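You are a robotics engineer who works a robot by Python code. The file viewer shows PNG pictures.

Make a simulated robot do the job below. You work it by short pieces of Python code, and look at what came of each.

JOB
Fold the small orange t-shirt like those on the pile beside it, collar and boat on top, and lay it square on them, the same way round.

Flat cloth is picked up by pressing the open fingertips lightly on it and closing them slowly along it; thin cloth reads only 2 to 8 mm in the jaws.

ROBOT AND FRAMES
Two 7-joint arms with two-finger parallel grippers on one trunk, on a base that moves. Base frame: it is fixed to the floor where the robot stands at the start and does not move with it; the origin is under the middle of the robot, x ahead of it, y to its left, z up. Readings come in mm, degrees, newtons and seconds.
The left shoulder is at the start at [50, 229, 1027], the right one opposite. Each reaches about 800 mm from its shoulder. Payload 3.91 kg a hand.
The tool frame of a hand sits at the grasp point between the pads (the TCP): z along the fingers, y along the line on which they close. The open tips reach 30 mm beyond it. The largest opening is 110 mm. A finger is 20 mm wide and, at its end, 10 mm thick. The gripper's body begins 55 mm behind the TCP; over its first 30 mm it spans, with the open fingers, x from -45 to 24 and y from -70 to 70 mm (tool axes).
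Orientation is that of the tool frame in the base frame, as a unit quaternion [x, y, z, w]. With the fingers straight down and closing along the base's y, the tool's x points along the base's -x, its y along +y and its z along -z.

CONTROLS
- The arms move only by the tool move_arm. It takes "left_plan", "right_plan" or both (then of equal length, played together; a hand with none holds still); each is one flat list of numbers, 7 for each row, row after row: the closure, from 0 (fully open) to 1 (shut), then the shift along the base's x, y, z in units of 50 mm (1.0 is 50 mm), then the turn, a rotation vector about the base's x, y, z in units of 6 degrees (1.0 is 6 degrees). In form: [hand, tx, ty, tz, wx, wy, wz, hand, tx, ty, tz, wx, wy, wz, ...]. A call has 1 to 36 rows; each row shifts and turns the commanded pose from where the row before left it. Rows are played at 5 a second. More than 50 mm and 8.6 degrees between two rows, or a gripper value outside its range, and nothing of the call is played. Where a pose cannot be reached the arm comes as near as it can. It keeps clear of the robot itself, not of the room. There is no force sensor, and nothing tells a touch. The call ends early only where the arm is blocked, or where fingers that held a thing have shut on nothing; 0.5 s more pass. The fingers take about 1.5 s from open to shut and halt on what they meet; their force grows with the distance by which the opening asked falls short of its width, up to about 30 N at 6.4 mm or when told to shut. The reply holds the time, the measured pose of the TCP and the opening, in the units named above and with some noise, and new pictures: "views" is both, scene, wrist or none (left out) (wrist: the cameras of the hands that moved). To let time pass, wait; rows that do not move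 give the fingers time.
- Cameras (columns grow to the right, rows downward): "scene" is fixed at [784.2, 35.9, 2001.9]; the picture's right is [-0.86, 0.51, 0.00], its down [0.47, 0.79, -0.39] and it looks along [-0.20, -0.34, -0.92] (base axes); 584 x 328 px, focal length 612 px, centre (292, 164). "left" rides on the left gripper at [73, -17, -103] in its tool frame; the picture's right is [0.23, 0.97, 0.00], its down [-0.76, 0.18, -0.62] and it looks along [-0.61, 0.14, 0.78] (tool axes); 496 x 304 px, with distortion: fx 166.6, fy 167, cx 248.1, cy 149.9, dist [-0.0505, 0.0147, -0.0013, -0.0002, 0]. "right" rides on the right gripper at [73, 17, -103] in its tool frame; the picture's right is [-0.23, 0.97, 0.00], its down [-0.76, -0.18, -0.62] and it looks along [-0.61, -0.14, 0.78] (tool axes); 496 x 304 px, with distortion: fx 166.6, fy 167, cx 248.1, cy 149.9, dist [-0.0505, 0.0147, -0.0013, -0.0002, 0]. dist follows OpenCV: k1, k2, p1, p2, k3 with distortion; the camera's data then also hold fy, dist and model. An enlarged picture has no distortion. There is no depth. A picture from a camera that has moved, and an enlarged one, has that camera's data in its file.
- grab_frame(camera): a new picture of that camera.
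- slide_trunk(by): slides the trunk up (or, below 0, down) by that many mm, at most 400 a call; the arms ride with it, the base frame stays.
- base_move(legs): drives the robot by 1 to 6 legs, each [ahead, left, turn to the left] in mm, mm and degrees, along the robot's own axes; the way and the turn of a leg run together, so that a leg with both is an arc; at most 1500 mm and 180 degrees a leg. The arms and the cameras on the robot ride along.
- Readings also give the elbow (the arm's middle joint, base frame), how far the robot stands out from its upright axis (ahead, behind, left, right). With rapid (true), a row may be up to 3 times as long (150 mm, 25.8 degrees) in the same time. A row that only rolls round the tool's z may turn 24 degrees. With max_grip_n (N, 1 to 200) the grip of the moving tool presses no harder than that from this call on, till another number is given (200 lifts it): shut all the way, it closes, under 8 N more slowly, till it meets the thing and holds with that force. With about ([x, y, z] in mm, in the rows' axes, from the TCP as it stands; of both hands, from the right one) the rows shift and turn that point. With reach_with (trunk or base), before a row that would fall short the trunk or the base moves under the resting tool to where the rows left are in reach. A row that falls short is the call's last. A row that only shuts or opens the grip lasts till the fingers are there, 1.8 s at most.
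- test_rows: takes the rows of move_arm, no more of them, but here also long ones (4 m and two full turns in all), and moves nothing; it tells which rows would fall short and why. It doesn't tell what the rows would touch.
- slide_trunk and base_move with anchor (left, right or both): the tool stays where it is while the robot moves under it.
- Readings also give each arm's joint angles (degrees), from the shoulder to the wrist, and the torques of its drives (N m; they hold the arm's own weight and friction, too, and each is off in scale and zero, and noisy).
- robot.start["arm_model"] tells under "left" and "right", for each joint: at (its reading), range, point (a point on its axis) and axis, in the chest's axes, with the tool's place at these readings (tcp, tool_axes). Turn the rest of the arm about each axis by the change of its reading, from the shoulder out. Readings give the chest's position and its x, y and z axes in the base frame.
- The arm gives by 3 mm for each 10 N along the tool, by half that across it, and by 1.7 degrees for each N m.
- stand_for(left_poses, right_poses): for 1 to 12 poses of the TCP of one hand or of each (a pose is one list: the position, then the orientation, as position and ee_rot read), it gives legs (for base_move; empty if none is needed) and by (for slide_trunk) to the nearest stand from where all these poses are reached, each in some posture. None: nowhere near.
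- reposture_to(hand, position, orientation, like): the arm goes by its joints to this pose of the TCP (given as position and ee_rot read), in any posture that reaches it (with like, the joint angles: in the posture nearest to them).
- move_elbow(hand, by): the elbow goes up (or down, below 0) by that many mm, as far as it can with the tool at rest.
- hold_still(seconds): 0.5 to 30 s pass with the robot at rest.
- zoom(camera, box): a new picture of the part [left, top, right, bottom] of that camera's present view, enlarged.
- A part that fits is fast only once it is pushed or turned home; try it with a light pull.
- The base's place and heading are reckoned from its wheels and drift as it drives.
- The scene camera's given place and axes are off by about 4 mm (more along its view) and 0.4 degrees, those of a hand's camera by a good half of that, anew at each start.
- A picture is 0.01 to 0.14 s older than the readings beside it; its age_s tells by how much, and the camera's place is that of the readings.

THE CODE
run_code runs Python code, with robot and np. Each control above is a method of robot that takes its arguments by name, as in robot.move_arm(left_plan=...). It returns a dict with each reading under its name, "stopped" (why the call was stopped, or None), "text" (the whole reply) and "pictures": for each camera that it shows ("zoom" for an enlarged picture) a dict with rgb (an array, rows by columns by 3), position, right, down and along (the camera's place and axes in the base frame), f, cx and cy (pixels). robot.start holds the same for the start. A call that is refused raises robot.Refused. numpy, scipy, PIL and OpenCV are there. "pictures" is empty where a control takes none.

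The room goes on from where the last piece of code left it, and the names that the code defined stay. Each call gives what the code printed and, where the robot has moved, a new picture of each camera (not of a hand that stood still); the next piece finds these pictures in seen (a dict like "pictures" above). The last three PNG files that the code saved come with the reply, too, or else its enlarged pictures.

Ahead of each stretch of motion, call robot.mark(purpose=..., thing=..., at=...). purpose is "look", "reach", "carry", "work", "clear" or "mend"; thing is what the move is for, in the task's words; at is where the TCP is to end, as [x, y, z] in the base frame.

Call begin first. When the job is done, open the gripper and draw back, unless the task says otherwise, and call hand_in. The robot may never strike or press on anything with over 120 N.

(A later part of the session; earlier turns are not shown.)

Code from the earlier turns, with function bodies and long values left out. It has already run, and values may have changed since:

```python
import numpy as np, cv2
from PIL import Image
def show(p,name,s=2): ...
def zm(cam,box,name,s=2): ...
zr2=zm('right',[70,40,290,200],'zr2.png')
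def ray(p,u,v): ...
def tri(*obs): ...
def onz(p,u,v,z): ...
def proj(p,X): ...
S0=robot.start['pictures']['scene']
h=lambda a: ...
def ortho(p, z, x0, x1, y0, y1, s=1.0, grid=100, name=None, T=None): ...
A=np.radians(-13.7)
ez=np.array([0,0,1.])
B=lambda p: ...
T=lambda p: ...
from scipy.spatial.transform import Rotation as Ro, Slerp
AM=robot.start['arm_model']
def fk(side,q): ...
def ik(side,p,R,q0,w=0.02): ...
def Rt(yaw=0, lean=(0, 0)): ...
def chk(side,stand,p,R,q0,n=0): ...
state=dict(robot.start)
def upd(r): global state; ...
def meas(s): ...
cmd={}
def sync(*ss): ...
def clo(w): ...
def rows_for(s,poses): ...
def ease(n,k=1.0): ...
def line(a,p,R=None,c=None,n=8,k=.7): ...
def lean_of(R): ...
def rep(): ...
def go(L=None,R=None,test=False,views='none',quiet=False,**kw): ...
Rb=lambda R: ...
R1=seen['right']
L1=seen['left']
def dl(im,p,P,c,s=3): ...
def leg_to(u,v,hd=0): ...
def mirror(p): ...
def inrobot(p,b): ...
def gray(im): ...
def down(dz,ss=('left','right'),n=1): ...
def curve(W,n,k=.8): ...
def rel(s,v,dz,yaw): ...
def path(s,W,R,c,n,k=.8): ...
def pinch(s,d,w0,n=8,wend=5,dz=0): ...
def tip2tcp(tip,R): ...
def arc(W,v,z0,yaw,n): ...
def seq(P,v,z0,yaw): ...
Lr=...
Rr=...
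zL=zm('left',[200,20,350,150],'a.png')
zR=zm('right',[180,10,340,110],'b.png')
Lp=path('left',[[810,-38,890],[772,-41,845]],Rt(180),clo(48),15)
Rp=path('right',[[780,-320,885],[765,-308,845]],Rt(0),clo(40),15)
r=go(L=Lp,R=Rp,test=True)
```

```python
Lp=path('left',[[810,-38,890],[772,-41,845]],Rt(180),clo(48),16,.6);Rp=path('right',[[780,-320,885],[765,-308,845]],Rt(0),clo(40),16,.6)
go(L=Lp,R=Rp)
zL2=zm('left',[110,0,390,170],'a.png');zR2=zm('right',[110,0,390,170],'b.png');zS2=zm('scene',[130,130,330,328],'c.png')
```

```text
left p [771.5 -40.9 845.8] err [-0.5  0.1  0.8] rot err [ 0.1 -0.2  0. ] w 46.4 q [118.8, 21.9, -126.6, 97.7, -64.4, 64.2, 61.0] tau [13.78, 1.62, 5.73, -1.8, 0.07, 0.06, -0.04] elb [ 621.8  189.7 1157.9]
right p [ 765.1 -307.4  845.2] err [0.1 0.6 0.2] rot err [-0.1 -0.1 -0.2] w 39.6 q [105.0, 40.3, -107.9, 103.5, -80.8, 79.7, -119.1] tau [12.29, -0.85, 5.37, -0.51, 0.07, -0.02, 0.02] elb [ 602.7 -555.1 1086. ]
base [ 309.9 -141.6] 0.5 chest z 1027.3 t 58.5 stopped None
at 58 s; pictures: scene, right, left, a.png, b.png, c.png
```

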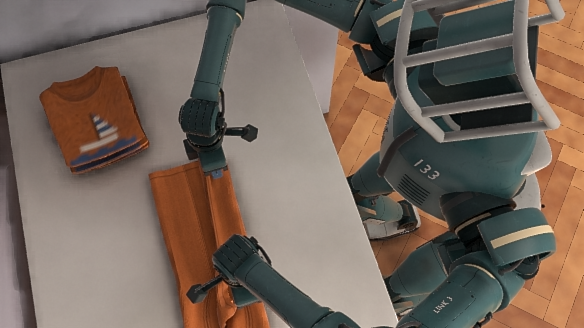

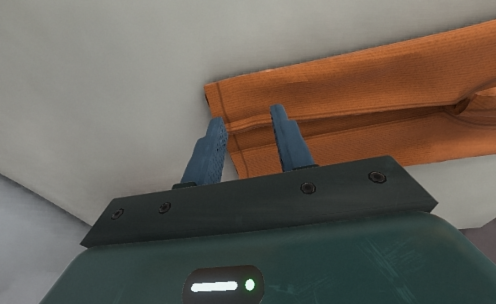

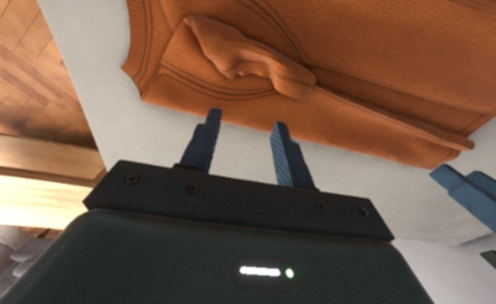

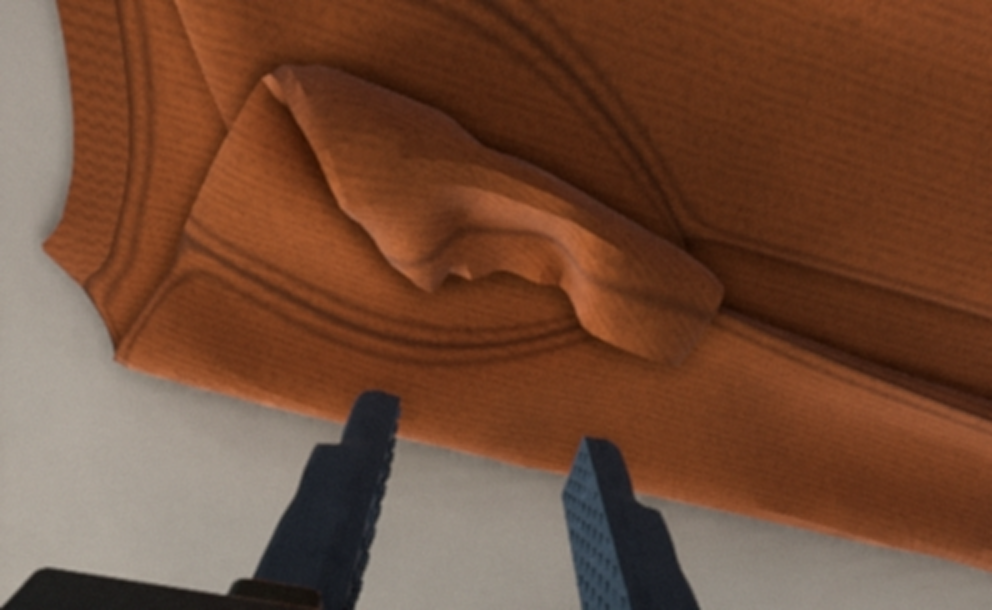

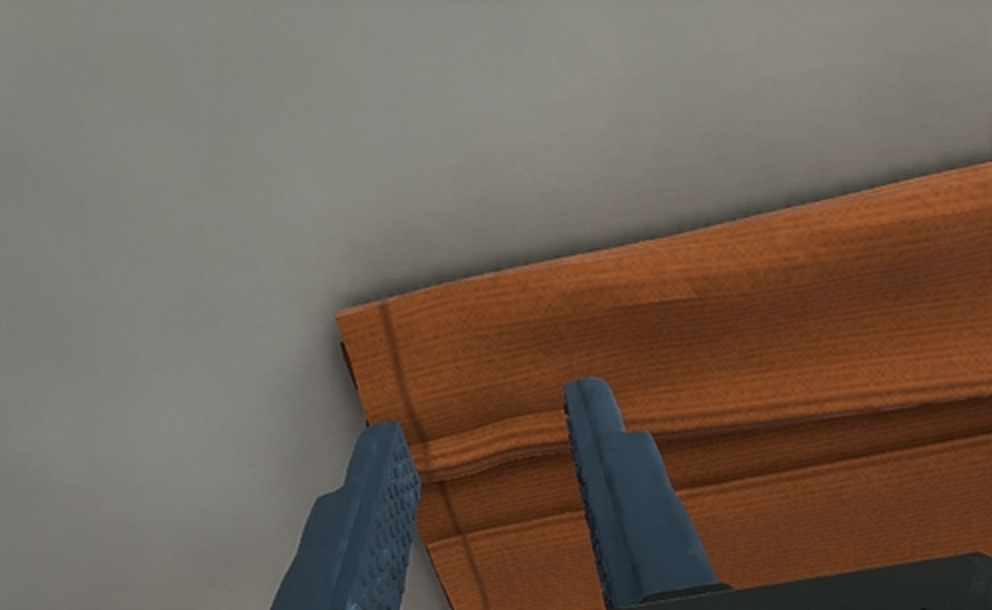

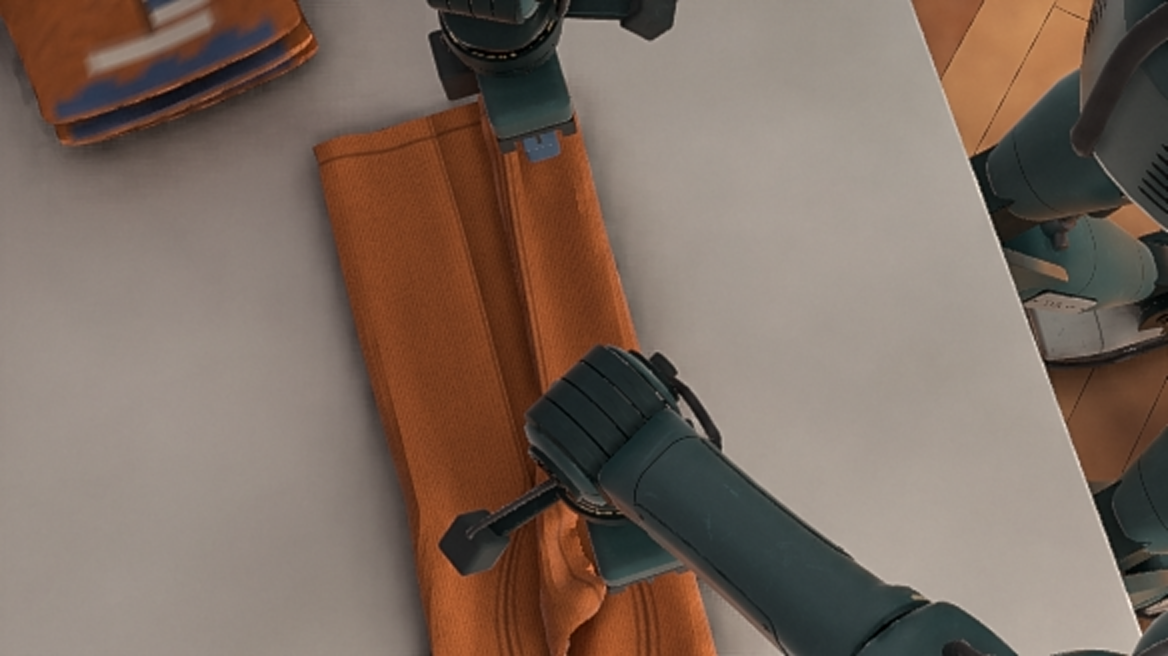

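```python
def t2(nm,*o):
    x,e=tri(*[(p,h(a),h(b)) for p,a,b in o]);print(nm,T(x),e)
t2('cuff tip',(zL,536,402),(zL2,430,290))
t2('cuff low corner',(zL,648,172),(zL2,682,366))
t2('cuff mid',(zL,548,290),(zL2,560,280))
t2('cuff bump',(zL,592,276),(zL2,590,333))
t2('fold top end',(zL,395,494),(zL2,266,78))
t2('fold low end',(zL,578,129),(zL2,721,292))
t2('far armpit',(zL,527,146),(zL2,686,246))
t2('sleeve cross',(zL,413,519),(zL2,226,132))
t2('cuff tip s',(zL2,430,290),(zS2,606,592))
t2('hem near corner',(zR,216,561),(zR2,337,315))
t2('hem near stitch',(zR,196,502),(zR2,385,298))
t2('hem curl stitch',(zR,385,474),(zR2,424,458))
t2('hem flap1 seam',(zR,574,475),(zR2,430,546))
t2('hem flap1 stitch',(zR,562,413),(zR2,468,534))
# near flap surface under the armhole seam: match the seam between the two views
for z in (772,778,784):
    print(z,[T(onz(zL,h(a),h(b),z))[:2] for a,b in((606,300),(595,390),(560,465))],[T(onz(zL2,h(a),h(b),z))[:2] for a,b in((540,350),(430,363),(300,325))])
```

```text
cuff tip [795.7 -17.8 774.5] [1.0, 1.0]
cuff low corner [796.1 -91.8 792.7] [0.3, 0.3]
cuff mid [806.5 -53.8 776.1] [0.2, 0.2]
cuff bump [799.  -63.6 790.8] [0.8, 0.8]
fold top end [834.1  29.7 771.1] [0.7, 0.7]
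fold low end [815.9 -96.5 784.9] [0.6, 0.6]
far armpit [823.1 -88.5 766. ] [1.6, 1.6]
sleeve cross [821.3  43.  763.3] [2.4, 2.4]
cuff tip s [795.4 -17.1 774.9] [1.0, 1.0]
hem near corner [ 735.9 -347.5  769.8] [1.8, 1.8]
hem near stitch [ 735.4 -332.5  765.8] [1.7, 1.7]
hem curl stitch [ 786.4 -334.2  777.2] [2.3, 2.3]
hem flap1 seam [ 831.8 -347.3  768.8] [1.7, 1.7]
hem flap1 stitch [ 831.1 -331.8  766.6] [1.0, 1.0]
772 [array([786.3, -54.3]), array([777.7, -25.6]), array([778.6,   4. ])] [array([784. , -54.7]), array([771.9, -21.5]), array([774.8,  19.6])]
778 [array([788.5, -55.5]), array([780. , -27.5]), array([781. ,   1.4])] [array([786.1, -53.7]), array([774.4, -21.5]), array([777.1,  18.1])]
784 [array([790.6, -56.8]), array([782.4, -29.5]), array([783.3,  -1.3])] [array([788.1, -52.7]), array([776.8, -21.6]), array([779.5,  16.6])]
at 58 s; pictures: none, as the robot has not moved
```

```python
def tips(W,yaw,w,n,k=.5):
    P=curve(W,n,k);out=[]
    for p in P:
        R=Rt(yaw,(p[3],0));out.append([tip2tcp(p[:3],R),R,clo(w)])
    return out
Lp=tips([[772,-41,815,0],[772,-48,782,0],[778,-49,770,0],[800,-49,770,0],[835,-46,772,0],[868,-40,775,0],[884,-38,780,0],[890,-40,800,0],[886,-50,835,0]],180,46,22)
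Rp=tips([[765,-308,815,0],[762,-310,784,0],[768,-310,773,0],[785,-310,772,0],[802,-310,772,0],[815,-310,774,0],[821,-310,782,0],[820,-310,805,0],[808,-315,835,0]],0,40,22)
go(L=Lp,R=Rp)
zL2=zm('left',[110,0,390,170],'a.png');zR2=zm('right',[110,0,390,170],'b.png');zS2=zm('scene',[130,130,330,328],'c.png')
```

```text
left p [885.7 -50.9 865.7] err [-0.3 -0.9  0.7] rot err [ 0.  -0.2 -0.1] w 46.4 q [108.7, 11.0, -121.1, 61.5, -60.2, 76.4, 41.4] tau [15.99, 1.05, 5.12, -2.64, 0.01, 0.01, -0.02] elb [ 653.5  131.4 1116. ]
right p [ 808.6 -315.8  864.5] err [ 0.6 -0.8 -0.5] rot err [-0.1 -0.1  0.3] w 39.6 q [105.0, 37.1, -106.2, 92.2, -78.4, 82.7, -127.3] tau [12.88, -1.34, 5.62, -0.87, 0.07, 0.04, -0.02] elb [ 612.6 -541.3 1089.1]
base [ 309.9 -141.6] 0.5 chest z 1027.3 t 63.4 stopped None
at 63 s; pictures: scene, right, left, a.png, b.png, c.png
```

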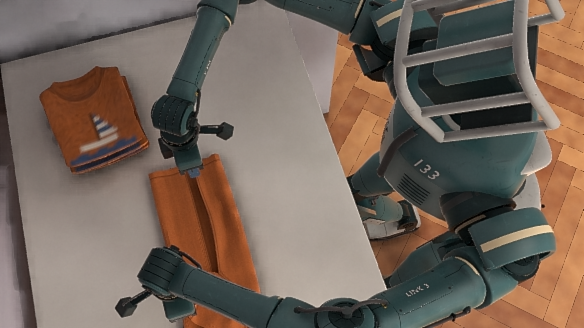

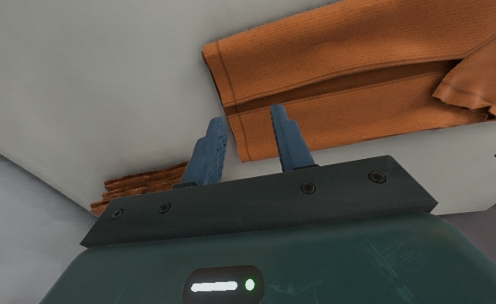

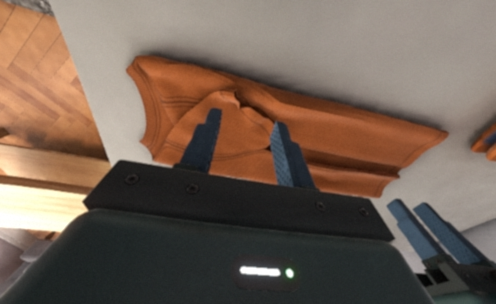

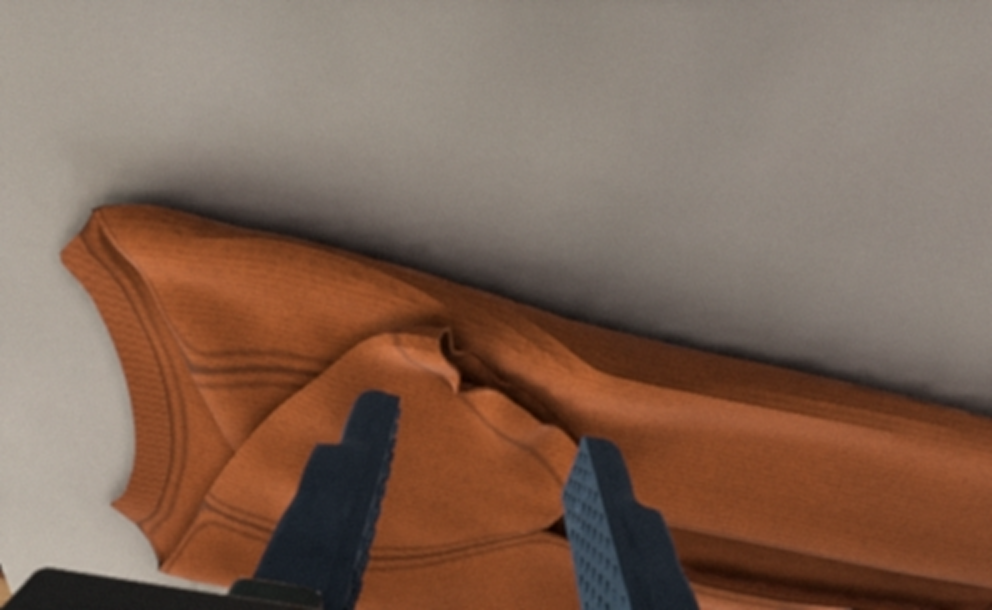

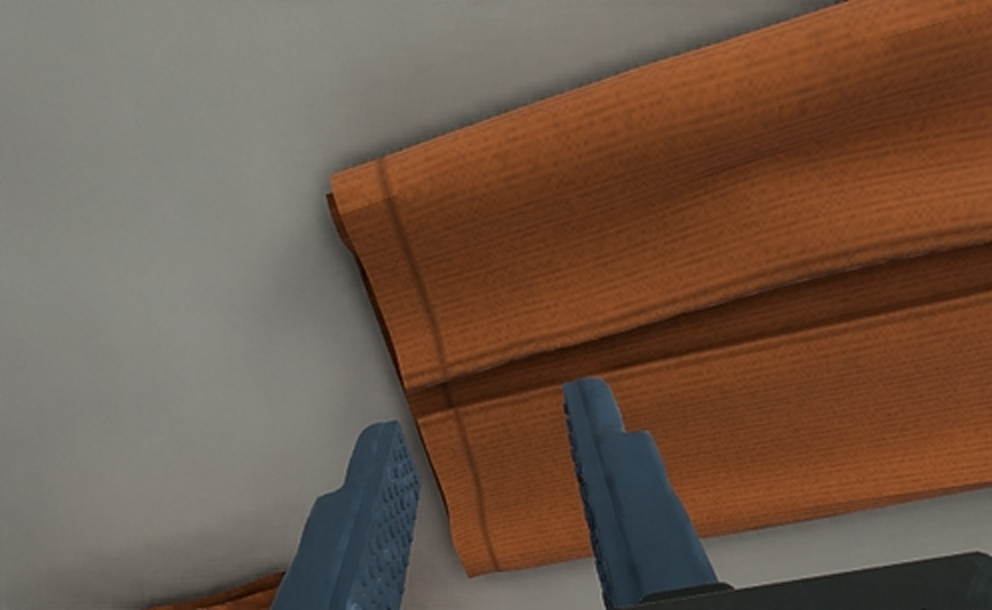

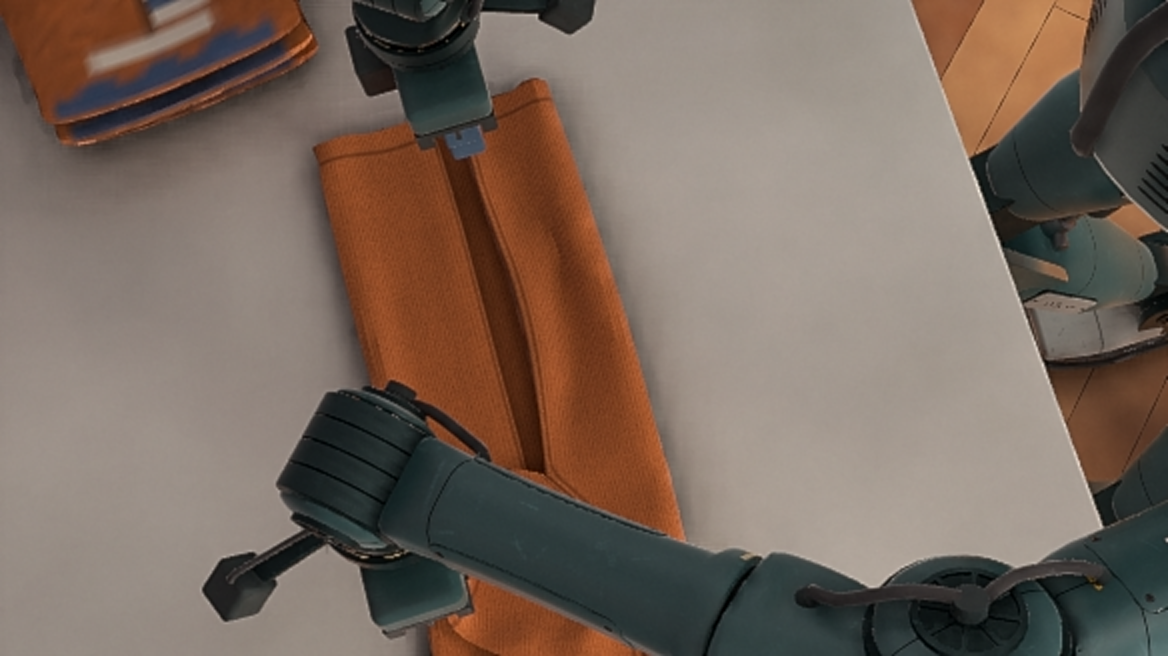

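```python
L7=seen['left'];R7=seen['right']
ortho(zS2,772,680,960,-400,120,2.2,grid=50,name='a.png',T=B);
ortho(L7,770,680,960,-400,120,2.2,grid=50,name='b.png',T=B);
ortho(R7,772,680,960,-400,120,2.2,grid=50,name='c.png',T=B);
```

```text
at 63 s; pictures: a.png, b.png, c.png
```

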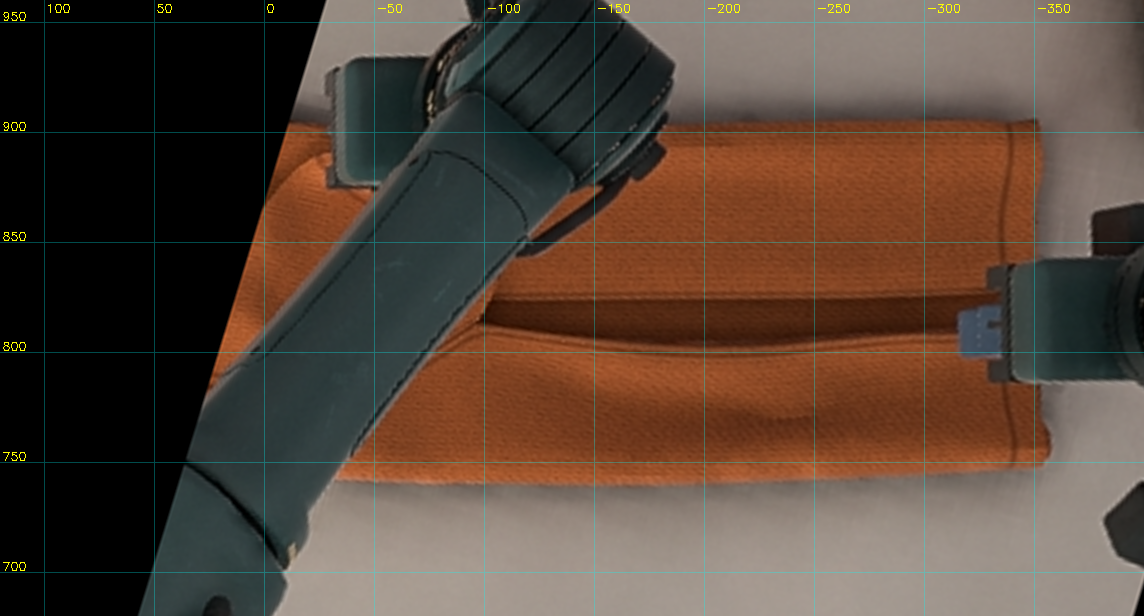

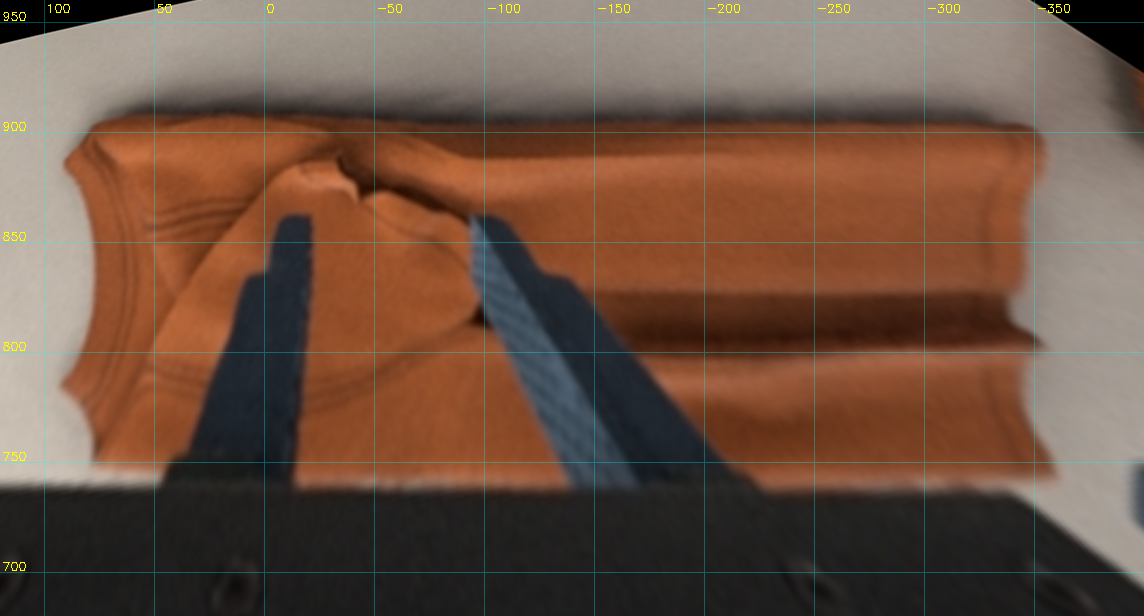

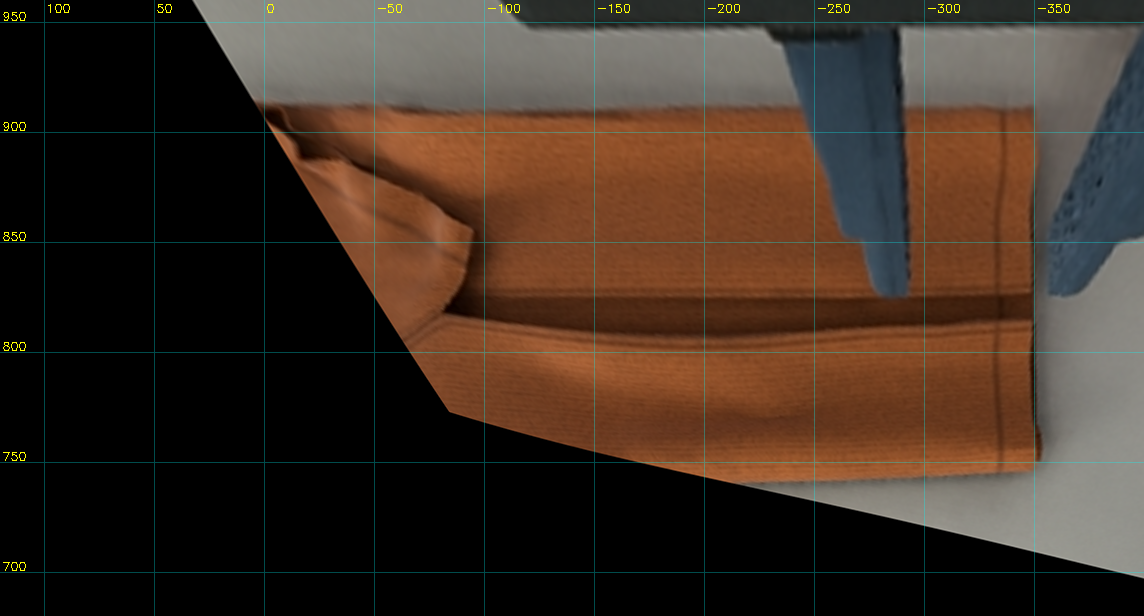

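```python
for z in (730,765,800,850):
    print(z,'R1',[onz(R1,a/3,b/3,z)[:2] for a,b in((30,45),(62,100),(50,140),(110,195),(170,275),(36,270))],'L1',[onz(L1,a/3,b/3,z)[:2] for a,b in((1440,85),(1395,145),(1405,190),(1410,300))])
def wrist_d(side,stand,tip,R):
    Rh=Ro.from_euler('z',stand[2],degrees=True).as_matrix()
    sh=np.array([stand[0],stand[1],1027.])+Rh@[50,229 if side=='left' else -229,0]
    w=np.array(tip,float)-220*R[:,2];return np.linalg.norm(w-sh)
print('now',wrist_d('left',(310,-141.6,.5),cmd['left'][0]+30*cmd['left'][1][:,2],cmd['left'][1]),'q4',state['left_joint angles'][3])
for q4 in(2,10,20,30,40,50,60):
    q=np.array(AM['left']['at']);q[3]=q4;P=fk('left',q)[2];print(q4,round(np.linalg.norm(P[5]-P[1])),end='; ')
print()
P1={'right':[[766,-332,762],[766,58,762]],'left':[[888,-332,760],[888,58,760]]}
P2={'right':[[914,-398,1015],[940,-580,840]],'left':[[1031,-381,1015],[1058,-562,840]]}
for an,af in((15,0),(20,5),(25,10),(30,15)):
  for P,vs in((P1,range(-260,60,10)),(P2,range(-420,-250,10))):
    for uc in(350,380):
        best=min((max(wrist_d(s,(uc,v,hd),t,Rt(0,(an if s=='right' else af,0))) for s in P for t in P[s]),v,hd) for v in vs for hd in range(-45,5,5))
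        print((an,af),uc,np.round(best),end=' | ')
  print()
```

```text
730 R1 [array([ 59.7, -38.4]), array([ 48.9, -58.6]), array([ 21. , -71.5]), array([  23.8, -100.9]), array([  12.6, -149. ]), array([ -73.1, -126.6])] L1 [array([51.2, 37.1]), array([44.4, 63. ]), array([13.3, 80. ]), array([-64.9, 133.2])]
765 R1 [array([ 98.3, -47.9]), array([ 88.6, -66. ]), array([ 63.7, -77.6]), array([  66.2, -103.8]), array([  56.2, -146.9]), array([ -20.6, -126.8])] L1 [array([90.6, 45.3]), array([84.5, 68.4]), array([56.7, 83.6]), array([-13.3, 131.3])]
800 R1 [array([136.9, -57.4]), array([128.4, -73.4]), array([106.4, -83.6]), array([ 108.6, -106.7]), array([  99.8, -144.8]), array([  32., -127.])] L1 [array([130.1,  53.4]), array([124.7,  73.9]), array([100.2,  87.3]), array([ 38.4, 129.3])]
850 R1 [array([192.1, -71. ]), array([185.2, -83.9]), array([167.3, -92.2]), array([ 169.2, -110.9]), array([ 162. , -141.8]), array([ 107.1, -127.4])] L1 [array([186.4,  65.1]), array([182.1,  81.6]), array([162.2,  92.5]), array([112.2, 126.6])]
now 546.410784554228 q4 61.5
2 611; 10 611; 20 608; 30 600; 40 587; 50 570; 60 548; 
(15, 0) 350 [561. -20. -45.] | (15, 0) 380 [540. -20. -45.] | (15, 0) 350 [ 650. -390.  -30.] | (15, 0) 380 [ 625. -390.  -30.] | 
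(20, 5) 350 [546. -20. -45.] | (20, 5) 380 [525. -30. -45.] | (20, 5) 350 [ 634. -400.  -30.] | (20, 5) 380 [ 608. -400.  -30.] | 
(25, 10) 350 [535. -20. -45.] | (25, 10) 380 [512. -30. -45.] | (25, 10) 350 [ 616. -400.  -30.] | (25, 10) 380 [ 590. -400.  -30.] | 
(30, 15) 350 [523. -30. -45.] | (30, 15) 380 [501. -30. -45.] | (30, 15) 350 [ 599. -400.  -30.] | (30, 15) 380 [ 573. -400.  -30.] |
at 63 s; pictures: none, as the robot has not moved
```

```python
def segd(a,b,c,d):
    t=np.linspace(0,1,12)[:,None];P=a+t*(b-a);Q=c+t*(d-c)
    return np.linalg.norm(P[:,None]-Q[None],axis=-1).min()
def pair(stand,tn,tf,an,af,bn=0,bf=0,yaw=0):
    Rh=Ro.from_euler('z',stand[2],degrees=True).as_matrix();c=np.array([stand[0],stand[1],stand[3] if len(stand)>3 else 1027.]);o={}
    for s,t,R,q0 in(('right',tn,Rt(yaw,(an,bn)),[100,25,-105,80,-70,60,-140]),('left',tf,Rt(180+yaw,(af,bf)),[105,20,-115,65,-60,70,50])):
        p=tip2tcp(t,R);q,e=ik(s,Rh.T@(p-c),Rh.T@R,np.array(q0,float));P=fk(s,q)[2]@Rh.T+c
        o[s]=(q,e,P[3],P[5],p)
    l,r=o['left'],o['right']
    g=min(segd(l[2],l[3],r[2],r[3]),segd(l[2],l[3],r[3],r[4]),segd(r[2],r[3],l[3],l[4]))
    return o,g
def summ(stand,*a,**k):
    o,g=pair(stand,*a,**k)
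    return 'eR %.0f eL %.0f q2R %.0f q4R %.0f q2L %.0f q4L %.0f gap %.0f elbRv %.0f'%(o['right'][1],o['left'][1],o['right'][0][1],o['right'][0][3],o['left'][0][1],o['left'][0][3],g,o['right'][2][1])
for stand in((355,-140,-10),(355,-110,-10),(355,-100,-15),(355,-70,-20),(355,-40,-25),(355,-40,-30)):
    print(stand)
    print('  A',summ(stand,[766,-332,762],[888,-332,760],22,8))
    print('  C',summ(stand,[766,58,762],[888,58,760],26,11))
for stand in((360,-400,-30),(360,-400,-20),(360,-380,-25),(360,-350,-35)):
    print(stand)
    print('  D',summ(stand,[914,-398,1015],[1031,-381,1015],30,15))
    print('  E',summ(stand,[940,-580,840],[1058,-562,840],32,17))
```

```text
(355, -140, -10)
  A eR 0 eL 0 q2R 40 q4R 123 q2L -17 q4L 42 gap 153 elbRv -598
  C eR 37 eL 0 q2R -21 q4R 80 q2L 52 q4L 104 gap 168 elbRv -293
(355, -110, -10)
  A eR 0 eL 5 q2R 45 q4R 123 q2L -21 q4L 31 gap 146 elbRv -588
  C eR 15 eL 0 q2R -21 q4R 80 q2L 47 q4L 104 gap 162 elbRv -263
(355, -100, -15)
  A eR 0 eL 0 q2R 40 q4R 119 q2L -19 q4L 35 gap 152 elbRv -576
  C eR 27 eL 0 q2R -21 q4R 83 q2L 55 q4L 108 gap 169 elbRv -278
(355, -70, -20)
  A eR 0 eL 0 q2R 37 q4R 114 q2L -17 q4L 33 gap 153 elbRv -552
  C eR 24 eL 0 q2R -21 q4R 85 q2L 58 q4L 112 gap 171 elbRv -272
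(355, -40, -25)
  A eR 0 eL 0 q2R 34 q4R 108 q2L -16 q4L 29 gap 154 elbRv -524
  C eR 21 eL 0 q2R -21 q4R 86 q2L 62 q4L 115 gap 171 elbRv -264
(355, -40, -30)
  A eR 0 eL 0 q2R 27 q4R 103 q2L -6 q4L 44 gap 161 elbRv -511
  C eR 39 eL 0 q2R -21 q4R 88 q2L 72 q4L 119 gap 178 elbRv -282
(360, -400, -30)
  D eR 27 eL 0 q2R -21 q4R 56 q2L 41 q4L 70 gap 155 elbRv -636
  E eR 0 eL 0 q2R -5 q4R 65 q2L 12 q4L 43 gap 143 elbRv -733
(360, -400, -20)
  D eR 0 eL 0 q2R -17 q4R 55 q2L 24 q4L 56 gap 121 elbRv -615
  E eR 0 eL 9 q2R 10 q4R 79 q2L -12 q4L 8 gap 113 elbRv -766
(360, -380, -25)
  D eR 0 eL 0 q2R -20 q4R 51 q2L 29 q4L 61 gap 128 elbRv -597
  E eR 0 eL 2 q2R 5 q4R 72 q2L -9 q4L 8 gap 117 elbRv -742
(360, -350, -35)
  D eR 22 eL 0 q2R -21 q4R 55 q2L 41 q4L 71 gap 157 elbRv -604
  E eR 0 eL 0 q2R -7 q4R 58 q2L 11 q4L 36 gap 143 elbRv -691
at 63 s; pictures: none, as the robot has not moved
```

```python
ST=(357,-205,0)
def emu(poses,st=ST):
    b=state['robot x, y, heading'];c=T([b[0],b[1],0]);Rh=Ro.from_euler('z',b[2]-np.degrees(A)-st[2],degrees=True).as_matrix()
    return [[Rh@(p-[st[0],st[1],0])+c,Rh@R,k] for p,R,k in poses]
def P_(tip,yaw,a,b,w=0):
    R=Rt(yaw,(a,b));return [tip2tcp(tip,R),R,clo(w)]
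Ls=[P_([890,-200,840],180,8,4,32),P_([888,-335,800],180,8,8,32),P_([888,-335,765],180,8,8,32),P_([888,-310,930],180,8,0),P_([888,-220,900],180,8,-10),P_([888,-130,795],180,8,-18),P_([888,-90,830],180,8,0)]
Rs=[P_([780,-335,840],0,20,4,32),P_([778,-335,800],0,20,8,32),P_([778,-335,768],0,20,8,32),P_([778,-310,930],0,20,0),P_([778,-220,900],0,20,-10),P_([778,-130,795],0,20,-18),P_([778,-90,830],0,20,0)]
go(L=emu(Ls),R=emu(Rs),test=True)
for a in (15,25):
  Rs=[P_([826,-290,765],0,a,0),P_([850,-330,980],0,a,0),P_([1005,-625,1020],8.5,a,0),P_([990,-520,950],8.5,a,-20),P_([975,-420,845],8.5,a,-50)]
  Ls=[P_([800,0,900],180,0,0)]*5
  go(L=emu(Ls),R=emu(Rs),test=True);
```

```text
left hand would fall short: row 3 (row 3: joint 2 at its end (1 is at the shoulder); short by 12.0 mm and 0.0 degrees; another posture of the arm reaches the last pose; with reach_with the robot looks for a place from which the rows are in reach)
right hand would fall short: row 3, 4 (row 3: joint 7 at its end (1 is at the shoulder); short by 70.0 mm and 2.0 degrees; another posture of the arm reaches the last pose; with reach_with the robot looks for a place from which the rows are in reach)
right hand would fall short: row 3 (row 3: joint 7 at its end (1 is at the shoulder); short by 42.0 mm and 1.0 degrees; another posture of the arm reaches the last pose; with reach_with the robot looks for a place from which the rows are in reach)
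at 63 s; pictures: scene
```

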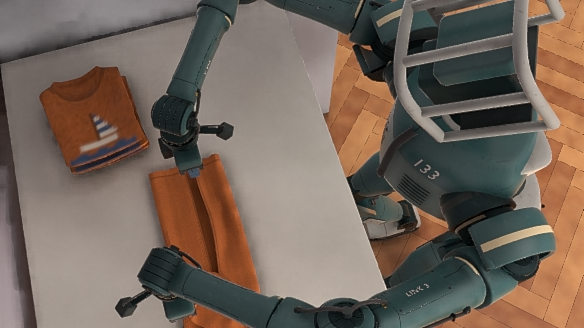

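```python
Ls=[P_([890,-200,840],180,8,4,32),P_([888,-335,800],180,8,8,32),P_([888,-338,762],180,8,8,32),P_([888,-320,930],180,8,0),P_([888,-220,900],180,8,-10),P_([888,-130,795],180,8,-15),P_([888,-90,830],180,8,0)]
Rs=[P_([780,-335,840],0,20,4,32),P_([772,-335,800],0,20,8,32),P_([772,-338,765],0,20,8,32),P_([772,-320,930],0,20,0),P_([772,-220,900],0,20,-10),P_([772,-130,795],0,20,-15),P_([772,-90,830],0,20,0)]
for st in((357,-230,0),(357,-215,-5),(357,-200,-10)):
    print(st);go(L=emu(Ls,st),R=emu(Rs,st),test=True)
    for a in (15,25):
      R2s=[P_([826,-290,850],-90,a,0),P_([826,-290,765],-179,a,0),P_([850,-330,980],-179,a,0),P_([1005,-625,1020],-171.5,a,0),P_([990,-520,950],-171.5,a,-20),P_([975,-420,845],-171.5,a,-45)]
      L2s=[P_([800,0,900],180,0,0)]*6
      go(L=emu(L2s,st),R=emu(R2s,st),test=True);
```

```text
(357, -230, 0)
every row is in reach
every row is in reach
every row is in reach
(357, -215, -5)
every row is in reach
right hand would fall short: row 4 (row 4: the arm is stretched; short by 20.0 mm and 0.0 degrees; another posture of the arm reaches the last pose; with reach_with the robot looks for a place from which the rows are in reach)
every row is in reach
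(357, -200, -10)
every row is in reach
right hand would fall short: row 4, 5 (row 4: the arm is stretched; short by 52.0 mm and 1.0 degrees; the last pose is in reach with the trunk moved by -150.0 mm; with reach_with the robot looks for a place from which the rows are in reach)
every row is in reach
at 63 s; pictures: scene
```

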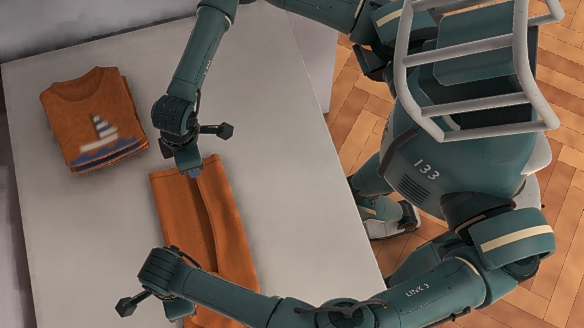

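```python
print('floor line R1',[T(onz(R1,a/3,b/3,0)) for a,b in((694,408),(770,408),(805,408))])
print('floor line R0',[T(onz(zr2,h(u),h(v),0)) for u,v in((472,5),(521,210))])
# vertical corner edge of the wall: planes from the scene and from R1
def plane(p,a,b):
    o,d1=ray(p,*a);_,d2=ray(p,*b);n=np.cross(d1,d2);return n/np.linalg.norm(n),o
n1,o1=plane(S0,(342,1),(329,111));n2,o2=plane(R1,(693/3,410/3),(674/3,535/3))
for z in(0,800):
    x=np.linalg.solve(np.array([n1,n2,ez]),[n1@o1,n2@o2,z]);print('corner',T(x))
zw=zm('right',[0,150,150,304],'a.png')
def track(side,stand,poses,q):
    Rh=Ro.from_euler('z',stand[2],degrees=True).as_matrix();c=np.array([stand[0],stand[1],1027.]);out=[]
    for p,R,_ in poses:
        q,e=ik(side,Rh.T@(p-c),Rh.T@R,np.array(q,float));out.append((q.copy(),e,fk(side,q)[2][3]@Rh.T+c))
    return out
for st in((357,-230,0),(357,-218,-3)):
    print(st)
    for q,e,el in track('right',st,Rs,state['right_joint angles']):print(q,round(e),el)
```

```text
floor line R1 [array([ 321.1, -741. ,    0. ]), array([ 515.4, -738.6,    0. ]), array([ 604.9, -737.5,    0. ])]
floor line R0 [array([ 422.8, -734.7,    0. ]), array([ 760.1, -734. ,   -0. ])]
corner [ 318.9 -742.9    0. ]
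corner [ 315.  -750.7  800. ]
(357, -230, 0)
[ 105.6   39.8 -102.8  124.9 -101.7   75.3  -92.7] 0 [ 649.7 -642.4 1090.1]
[ 100.1   42.7 -105.7  127.5 -109.7   69.3  -90.6] 0 [ 645.  -655.2 1064. ]
[  95.9   42.6 -108.6  126.8 -116.1   66.8  -89.1] 0 [ 647.5 -654.7 1045.4]
[114.5  34.3 -94.1 120.1 -87.5  86.8 -94.4] 0 [ 650.8 -617.2 1136.8]
[113.1   7.6 -97.9 103.8 -88.   91.8 -85.8] 0 [ 693.2 -480.2 1145.9]
[ 101.9  -14.7 -107.    83.1  -94.1   88.9  -83.1] 0 [ 696.8 -361.7 1082.4]
[ 103.   -10.  -100.1   87.3  -96.5   80.9  -81.6] 0 [ 701.8 -385.6 1091.7]
(357, -218, -3)
[ 105.3   38.3 -102.7  123.1 -101.2   74.1  -95.9] 0 [ 632.9 -638.6 1090.4]
[  99.9   41.2 -105.4  125.7 -108.8   68.1  -93.9] 0 [ 627.8 -651.5 1064.2]
[  95.8   41.1 -108.3  124.9 -114.9   65.5  -92.5] 0 [ 630.3 -651.2 1045.7]
[114.3  33.  -94.2 118.6 -87.6  85.7 -97.5] 0 [ 634.1 -614.1 1137.3]
[113.2   6.5 -97.9 103.2 -88.2  90.7 -88.1] 0 [ 679.9 -479.6 1147. ]
[ 102.3  -15.9 -107.    83.1  -94.3   88.   -84.7] 0 [ 687.3 -361.1 1083.9]
[ 103.2  -11.2 -100.    87.2  -96.4   80.1  -83.3] 0 [ 691.8 -385.4 1092.5]
at 63 s; pictures: a.png
```

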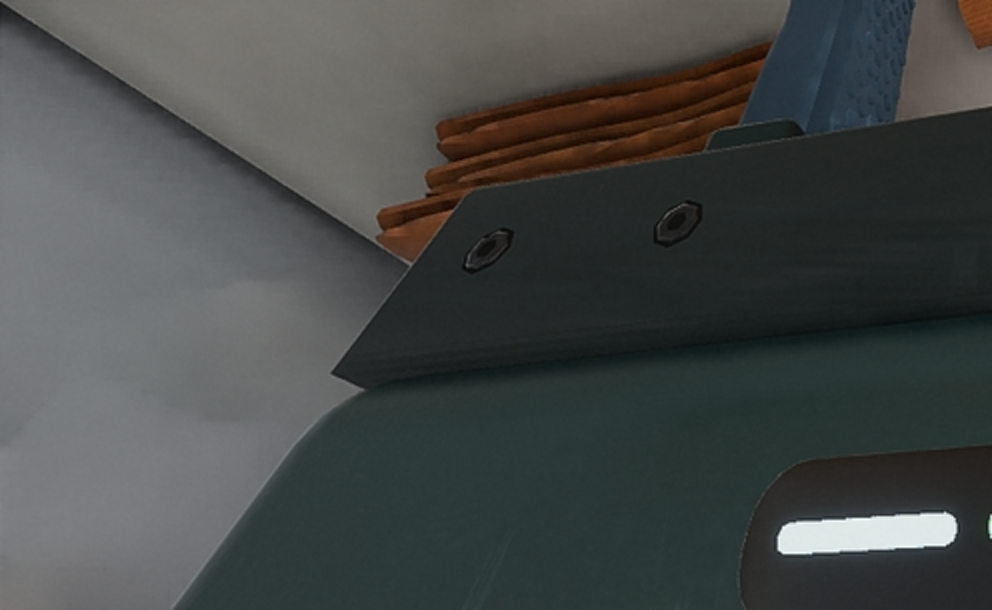

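```python
robot.mark(purpose='reach',thing='t-shirt, both hem corners',at=list(B([786,-335,790])))
upd(robot.move_elbow(hand='right',by=80));rep()
lg=leg_to(358,-228,0);print(lg)
r=upd(robot.base_move(legs=[lg]));sync();rep();print(state['stands out'])
```

```text
left p [885.8 -50.6 864.9] err [-0.2 -0.6 -0.1] rot err [ 0.  -0.1 -0.2] w 46.4 q [108.6, 11.0, -121.1, 61.4, -60.2, 76.3, 41.4] tau [17.07, 1.68, 5.28, -2.4, 0.08, 0.07, 0.01] elb [ 653.5  131.4 1116. ]
right p [ 809.1 -315.7  865.3] err [ 1.1 -0.7  0.3] rot err [-0.   0.1  0. ] w 39.6 q [123.2, 28.1, -133.9, 91.9, -58.9, 65.8, -134.4] tau [12.76, -1.16, 4.76, -1.91, 0.06, 0.04, -0.04] elb [ 603.1 -502.6 1168.9]
base [ 309.9 -141.6] 0.5 chest z 1027.2 t 64.5 stopped None
[47.760651110725995, -86.56683232025993, -0.5000000000000007]
left p [ 934.8 -147.1  865. ] err [0. 0. 0.] rot err [0. 0. 0.] w 46.4 q [108.7, 11.0, -121.1, 61.4, -60.2, 76.4, 41.4] tau [16.18, 1.83, 4.92, -2.65, 0.02, 0.08, 0.0] elb [ 704.2   37.8 1116. ]
right p [ 854.6 -411.3  864.5] err [0. 0. 0.] rot err [0. 0. 0.] w 39.6 q [123.1, 28.2, -133.8, 92.0, -59.1, 65.9, -134.2] tau [12.71, -1.77, 4.62, -2.35, 0.05, -0.03, -0.03] elb [ 646.7 -595.9 1169.1]
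base [ 359.2 -232.7] -0.5 chest z 1027.2 t 65.8 stopped None
[680.0, 300.0, 350.0, 440.0]
at 66 s; pictures: scene, right, left
```

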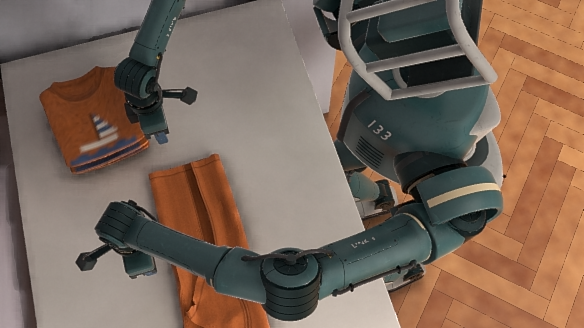

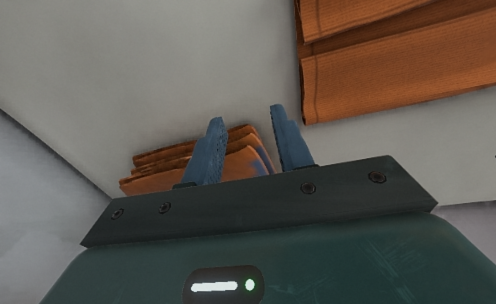

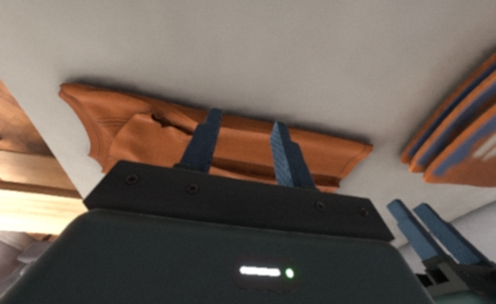

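```python
R8=seen['right'];L8=seen['left']
pl=P_([888,-337,805],180,8,8,34);pr=P_([772,-337,808],0,20,8,34)
Lp=path('left',[[905,-260,860],pl[0]],pl[1],pl[2],11);Rp=path('right',[[790,-365,858],pr[0]],pr[1],pr[2],11)
r=go(L=Lp,R=Rp,test=True)
if 'every row' in r['text']:
    robot.mark(purpose='reach',thing='t-shirt, both hem corners',at=list(B(pl[0]-[0,0,40])))
    go(L=Lp,R=Rp);print(state['stands out'])
    R9=robot.grab_frame(camera='right')['pictures']['right'];L9=robot.grab_frame(camera='left')['pictures']['left']
    a=ortho(R9,770,700,950,-420,-220,3,grid=50,T=B);b=ortho(L9,767,700,950,-420,-220,3,grid=50,T=B)
    Image.fromarray(np.hstack([b,a])).save('c.png')
```

```text
every row is in reach
left p [ 883.2 -340.6  834.8] err [-0.6  0.5  0.4] rot err [ 0.  -0.2 -0. ] w 34.4 q [102.6, -19.5, -118.2, 45.7, -69.3, 79.5, 61.1] tau [14.59, 2.52, 3.86, -2.33, -0.16, -0.03, 0.08] elb [ 689.1 -124.2 1081. ]
right p [ 760.9 -340.3  836.8] err [-0.8  0.8  0.9] rot err [-0.2  0.2  0.1] w 33.7 q [121.1, 34.8, -126.7, 127.2, -101.9, 52.6, -86.5] tau [9.8, -0.97, 4.11, -1.0, -0.2, -0.22, -0.07] elb [ 635.2 -625.4 1153. ]
base [ 358.8 -233. ] -0.5 chest z 1027.3 t 68.4 stopped None
[610.0, 300.0, 300.0, 460.0]
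at 68 s; pictures: scene, right, left, c.png
```

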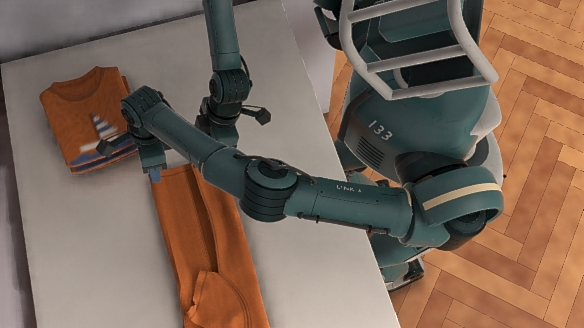

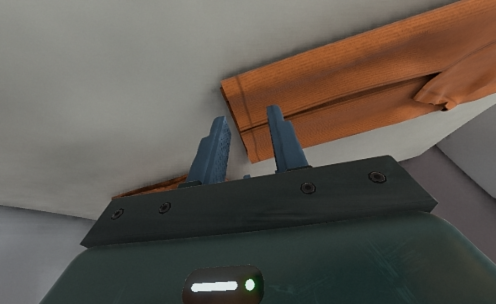

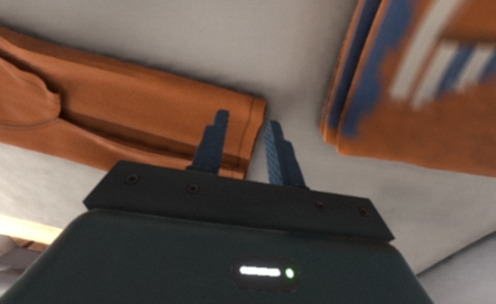

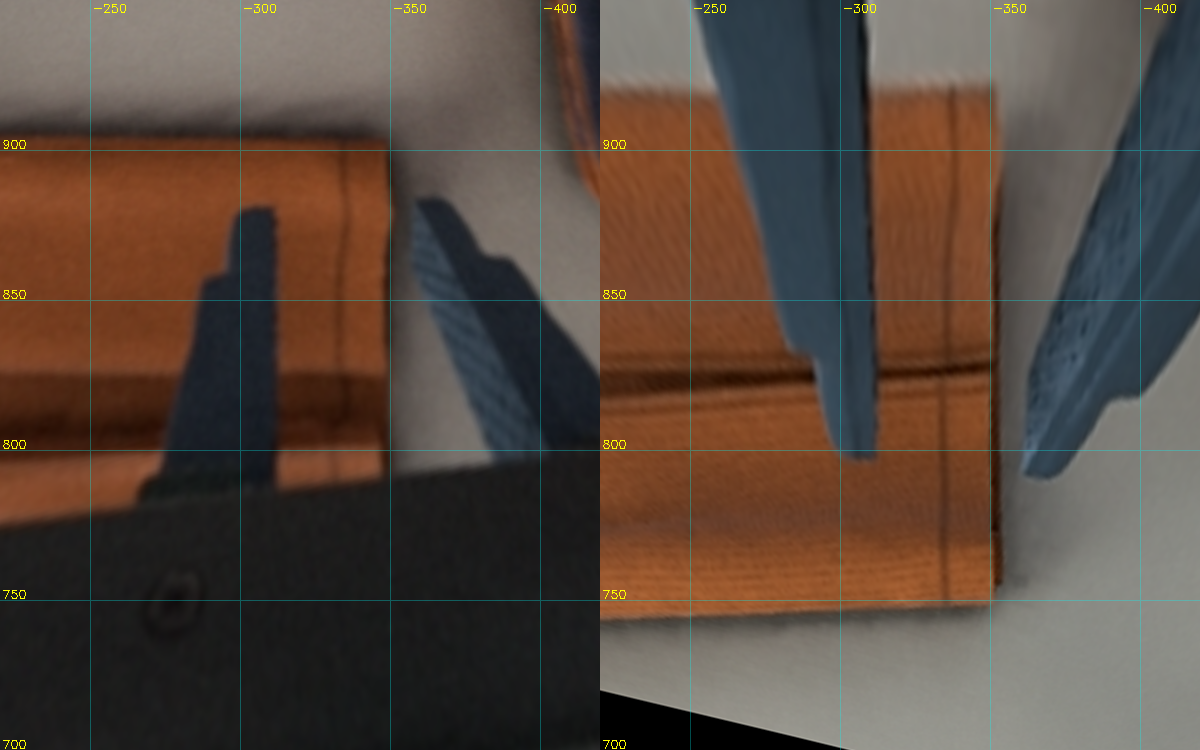

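```python
pl=P_([885,-337,762],180,8,8,34);pr=P_([776,-340,768.5],0,20,8,34)
go(L=line(cmd['left'],pl[0],n=5),R=line(cmd['right'],pr[0],n=5));print(state['stands out'])
zm('left',[150,60,350,183],'a.png');zm('right',[150,60,350,183],'b.png');
```

```text
left p [ 880.  -340.6  793. ] err [-0.8  0.6  1.6] rot err [-0.2 -0.2 -0.1] w 34.4 q [96.9, -19.2, -117.4, 45.9, -75.1, 77.2, 63.0] tau [14.15, 2.5, 3.81, -1.52, -0.07, -0.01, 0.05] elb [ 693.9 -123.2 1053. ]
right p [ 764.8 -343.3  796.6] err [-1.   0.8  0.2] rot err [-0.2  0.1  0.2] w 33.5 q [112.6, 35.3, -126.4, 125.6, -110.9, 53.1, -84.0] tau [10.54, -0.7, 4.17, 0.05, -0.16, -0.1, -0.03] elb [ 650.  -627.7 1118.1]
base [ 358.8 -232.9] -0.5 chest z 1027.8 t 69.8 stopped None
[610.0, 300.0, 300.0, 460.0]
at 70 s; pictures: scene, right, left, a.png, b.png
```

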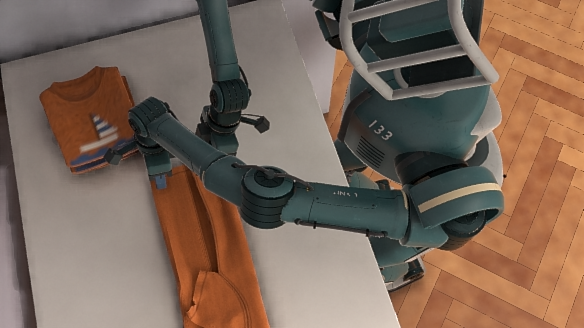

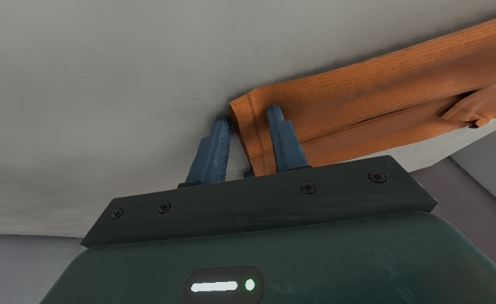

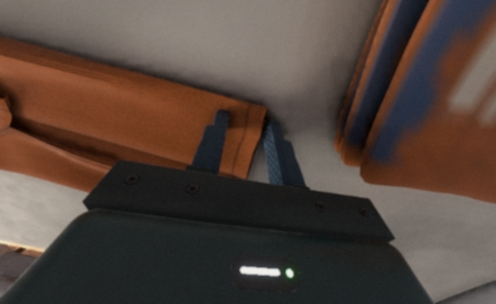

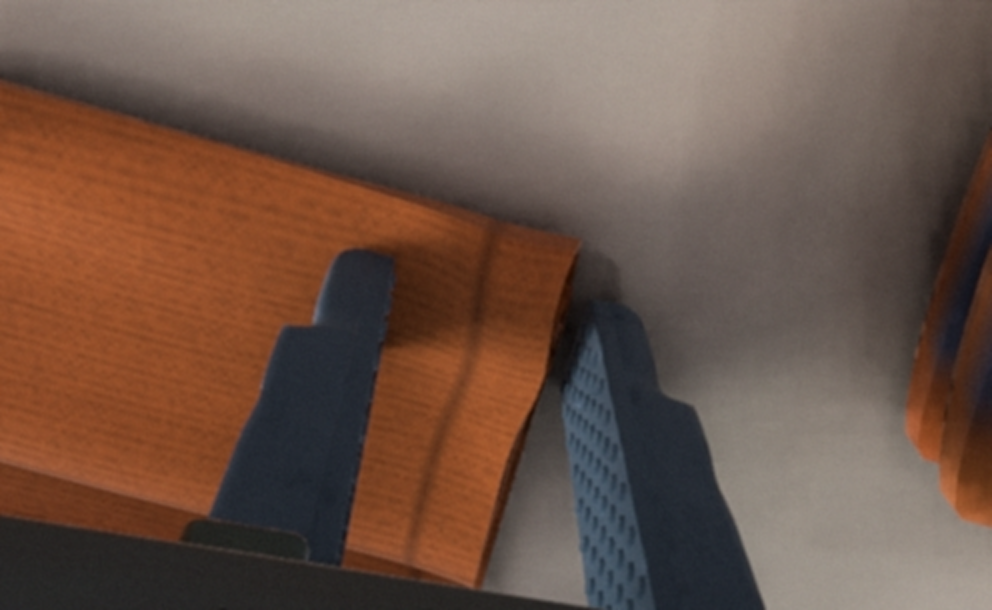

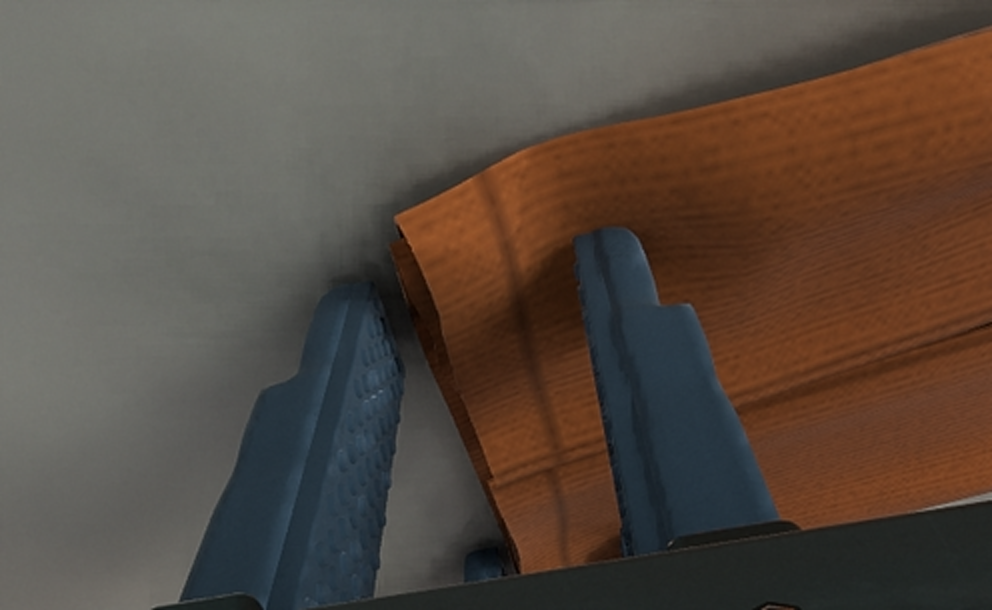

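```python
go(R=line(cmd['right'],cmd['right'][0]-[0,0,3],n=1))
e=meas('right')[0][2]-cmd['right'][0][2]
if e<1.0: go(R=line(cmd['right'],cmd['right'][0]-[0,0,2],n=1))
go(L=pinch('left',[0,1,0],34.4,n=6,wend=8,dz=-.5),R=pinch('right',[0,1,0],33.5,n=6,wend=8,dz=-.5));
zm('left',[150,60,350,183],'a.png');zm('right',[150,60,350,183],'b.png');
```

```text
left p [ 880.  -340.5  793.1] err [-0.9  0.7  1.7] rot err [-0.2 -0.2 -0.1] w 34.6 q [96.9, -19.1, -117.4, 46.0, -75.1, 77.1, 63.0] tau [13.6, 1.72, 3.65, -1.94, 0.03, 0.15, -0.03] elb [ 693.9 -123.2 1053. ]
right p [ 764.8 -343.3  796.5] err [-1.   0.8  3.1] rot err [-0.2  0.   0.2] w 33.5 q [112.5, 35.3, -126.4, 125.7, -111.2, 53.2, -83.8] tau [8.02, -1.88, 2.92, -0.3, -0.17, -0.2, 0.07] elb [ 650.1 -628.  1117. ]
base [ 358.8 -233. ] -0.5 chest z 1027.9 t 70.3 stopped None
left p [ 879.  -326.9  793.2] err [-1.8  1.   2.3] rot err [-0.1  0.  -0. ] w 6.1 q [98.0, -16.2, -117.5, 50.5, -75.3, 76.4, 64.3] tau [13.6, 2.68, 3.64, -2.1, -0.23, -0.13, 0.02] elb [ 699.5 -107.4 1059.1]
right p [ 764.7 -331.2  796. ] err [-1.1  0.1  3.1] rot err [ 0.2 -0.3  0. ] w 3.4 q [111.6, 33.3, -125.2, 125.0, -111.8, 53.5, -81.8] tau [8.15, -1.69, 2.91, 0.33, 0.18, -0.32, -0.04] elb [ 657.4 -619.  1114.9]
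base [ 358.8 -233. ] -0.5 chest z 1027.8 t 76.8 stopped None
at 77 s; pictures: scene, right, left, a.png, b.png
```

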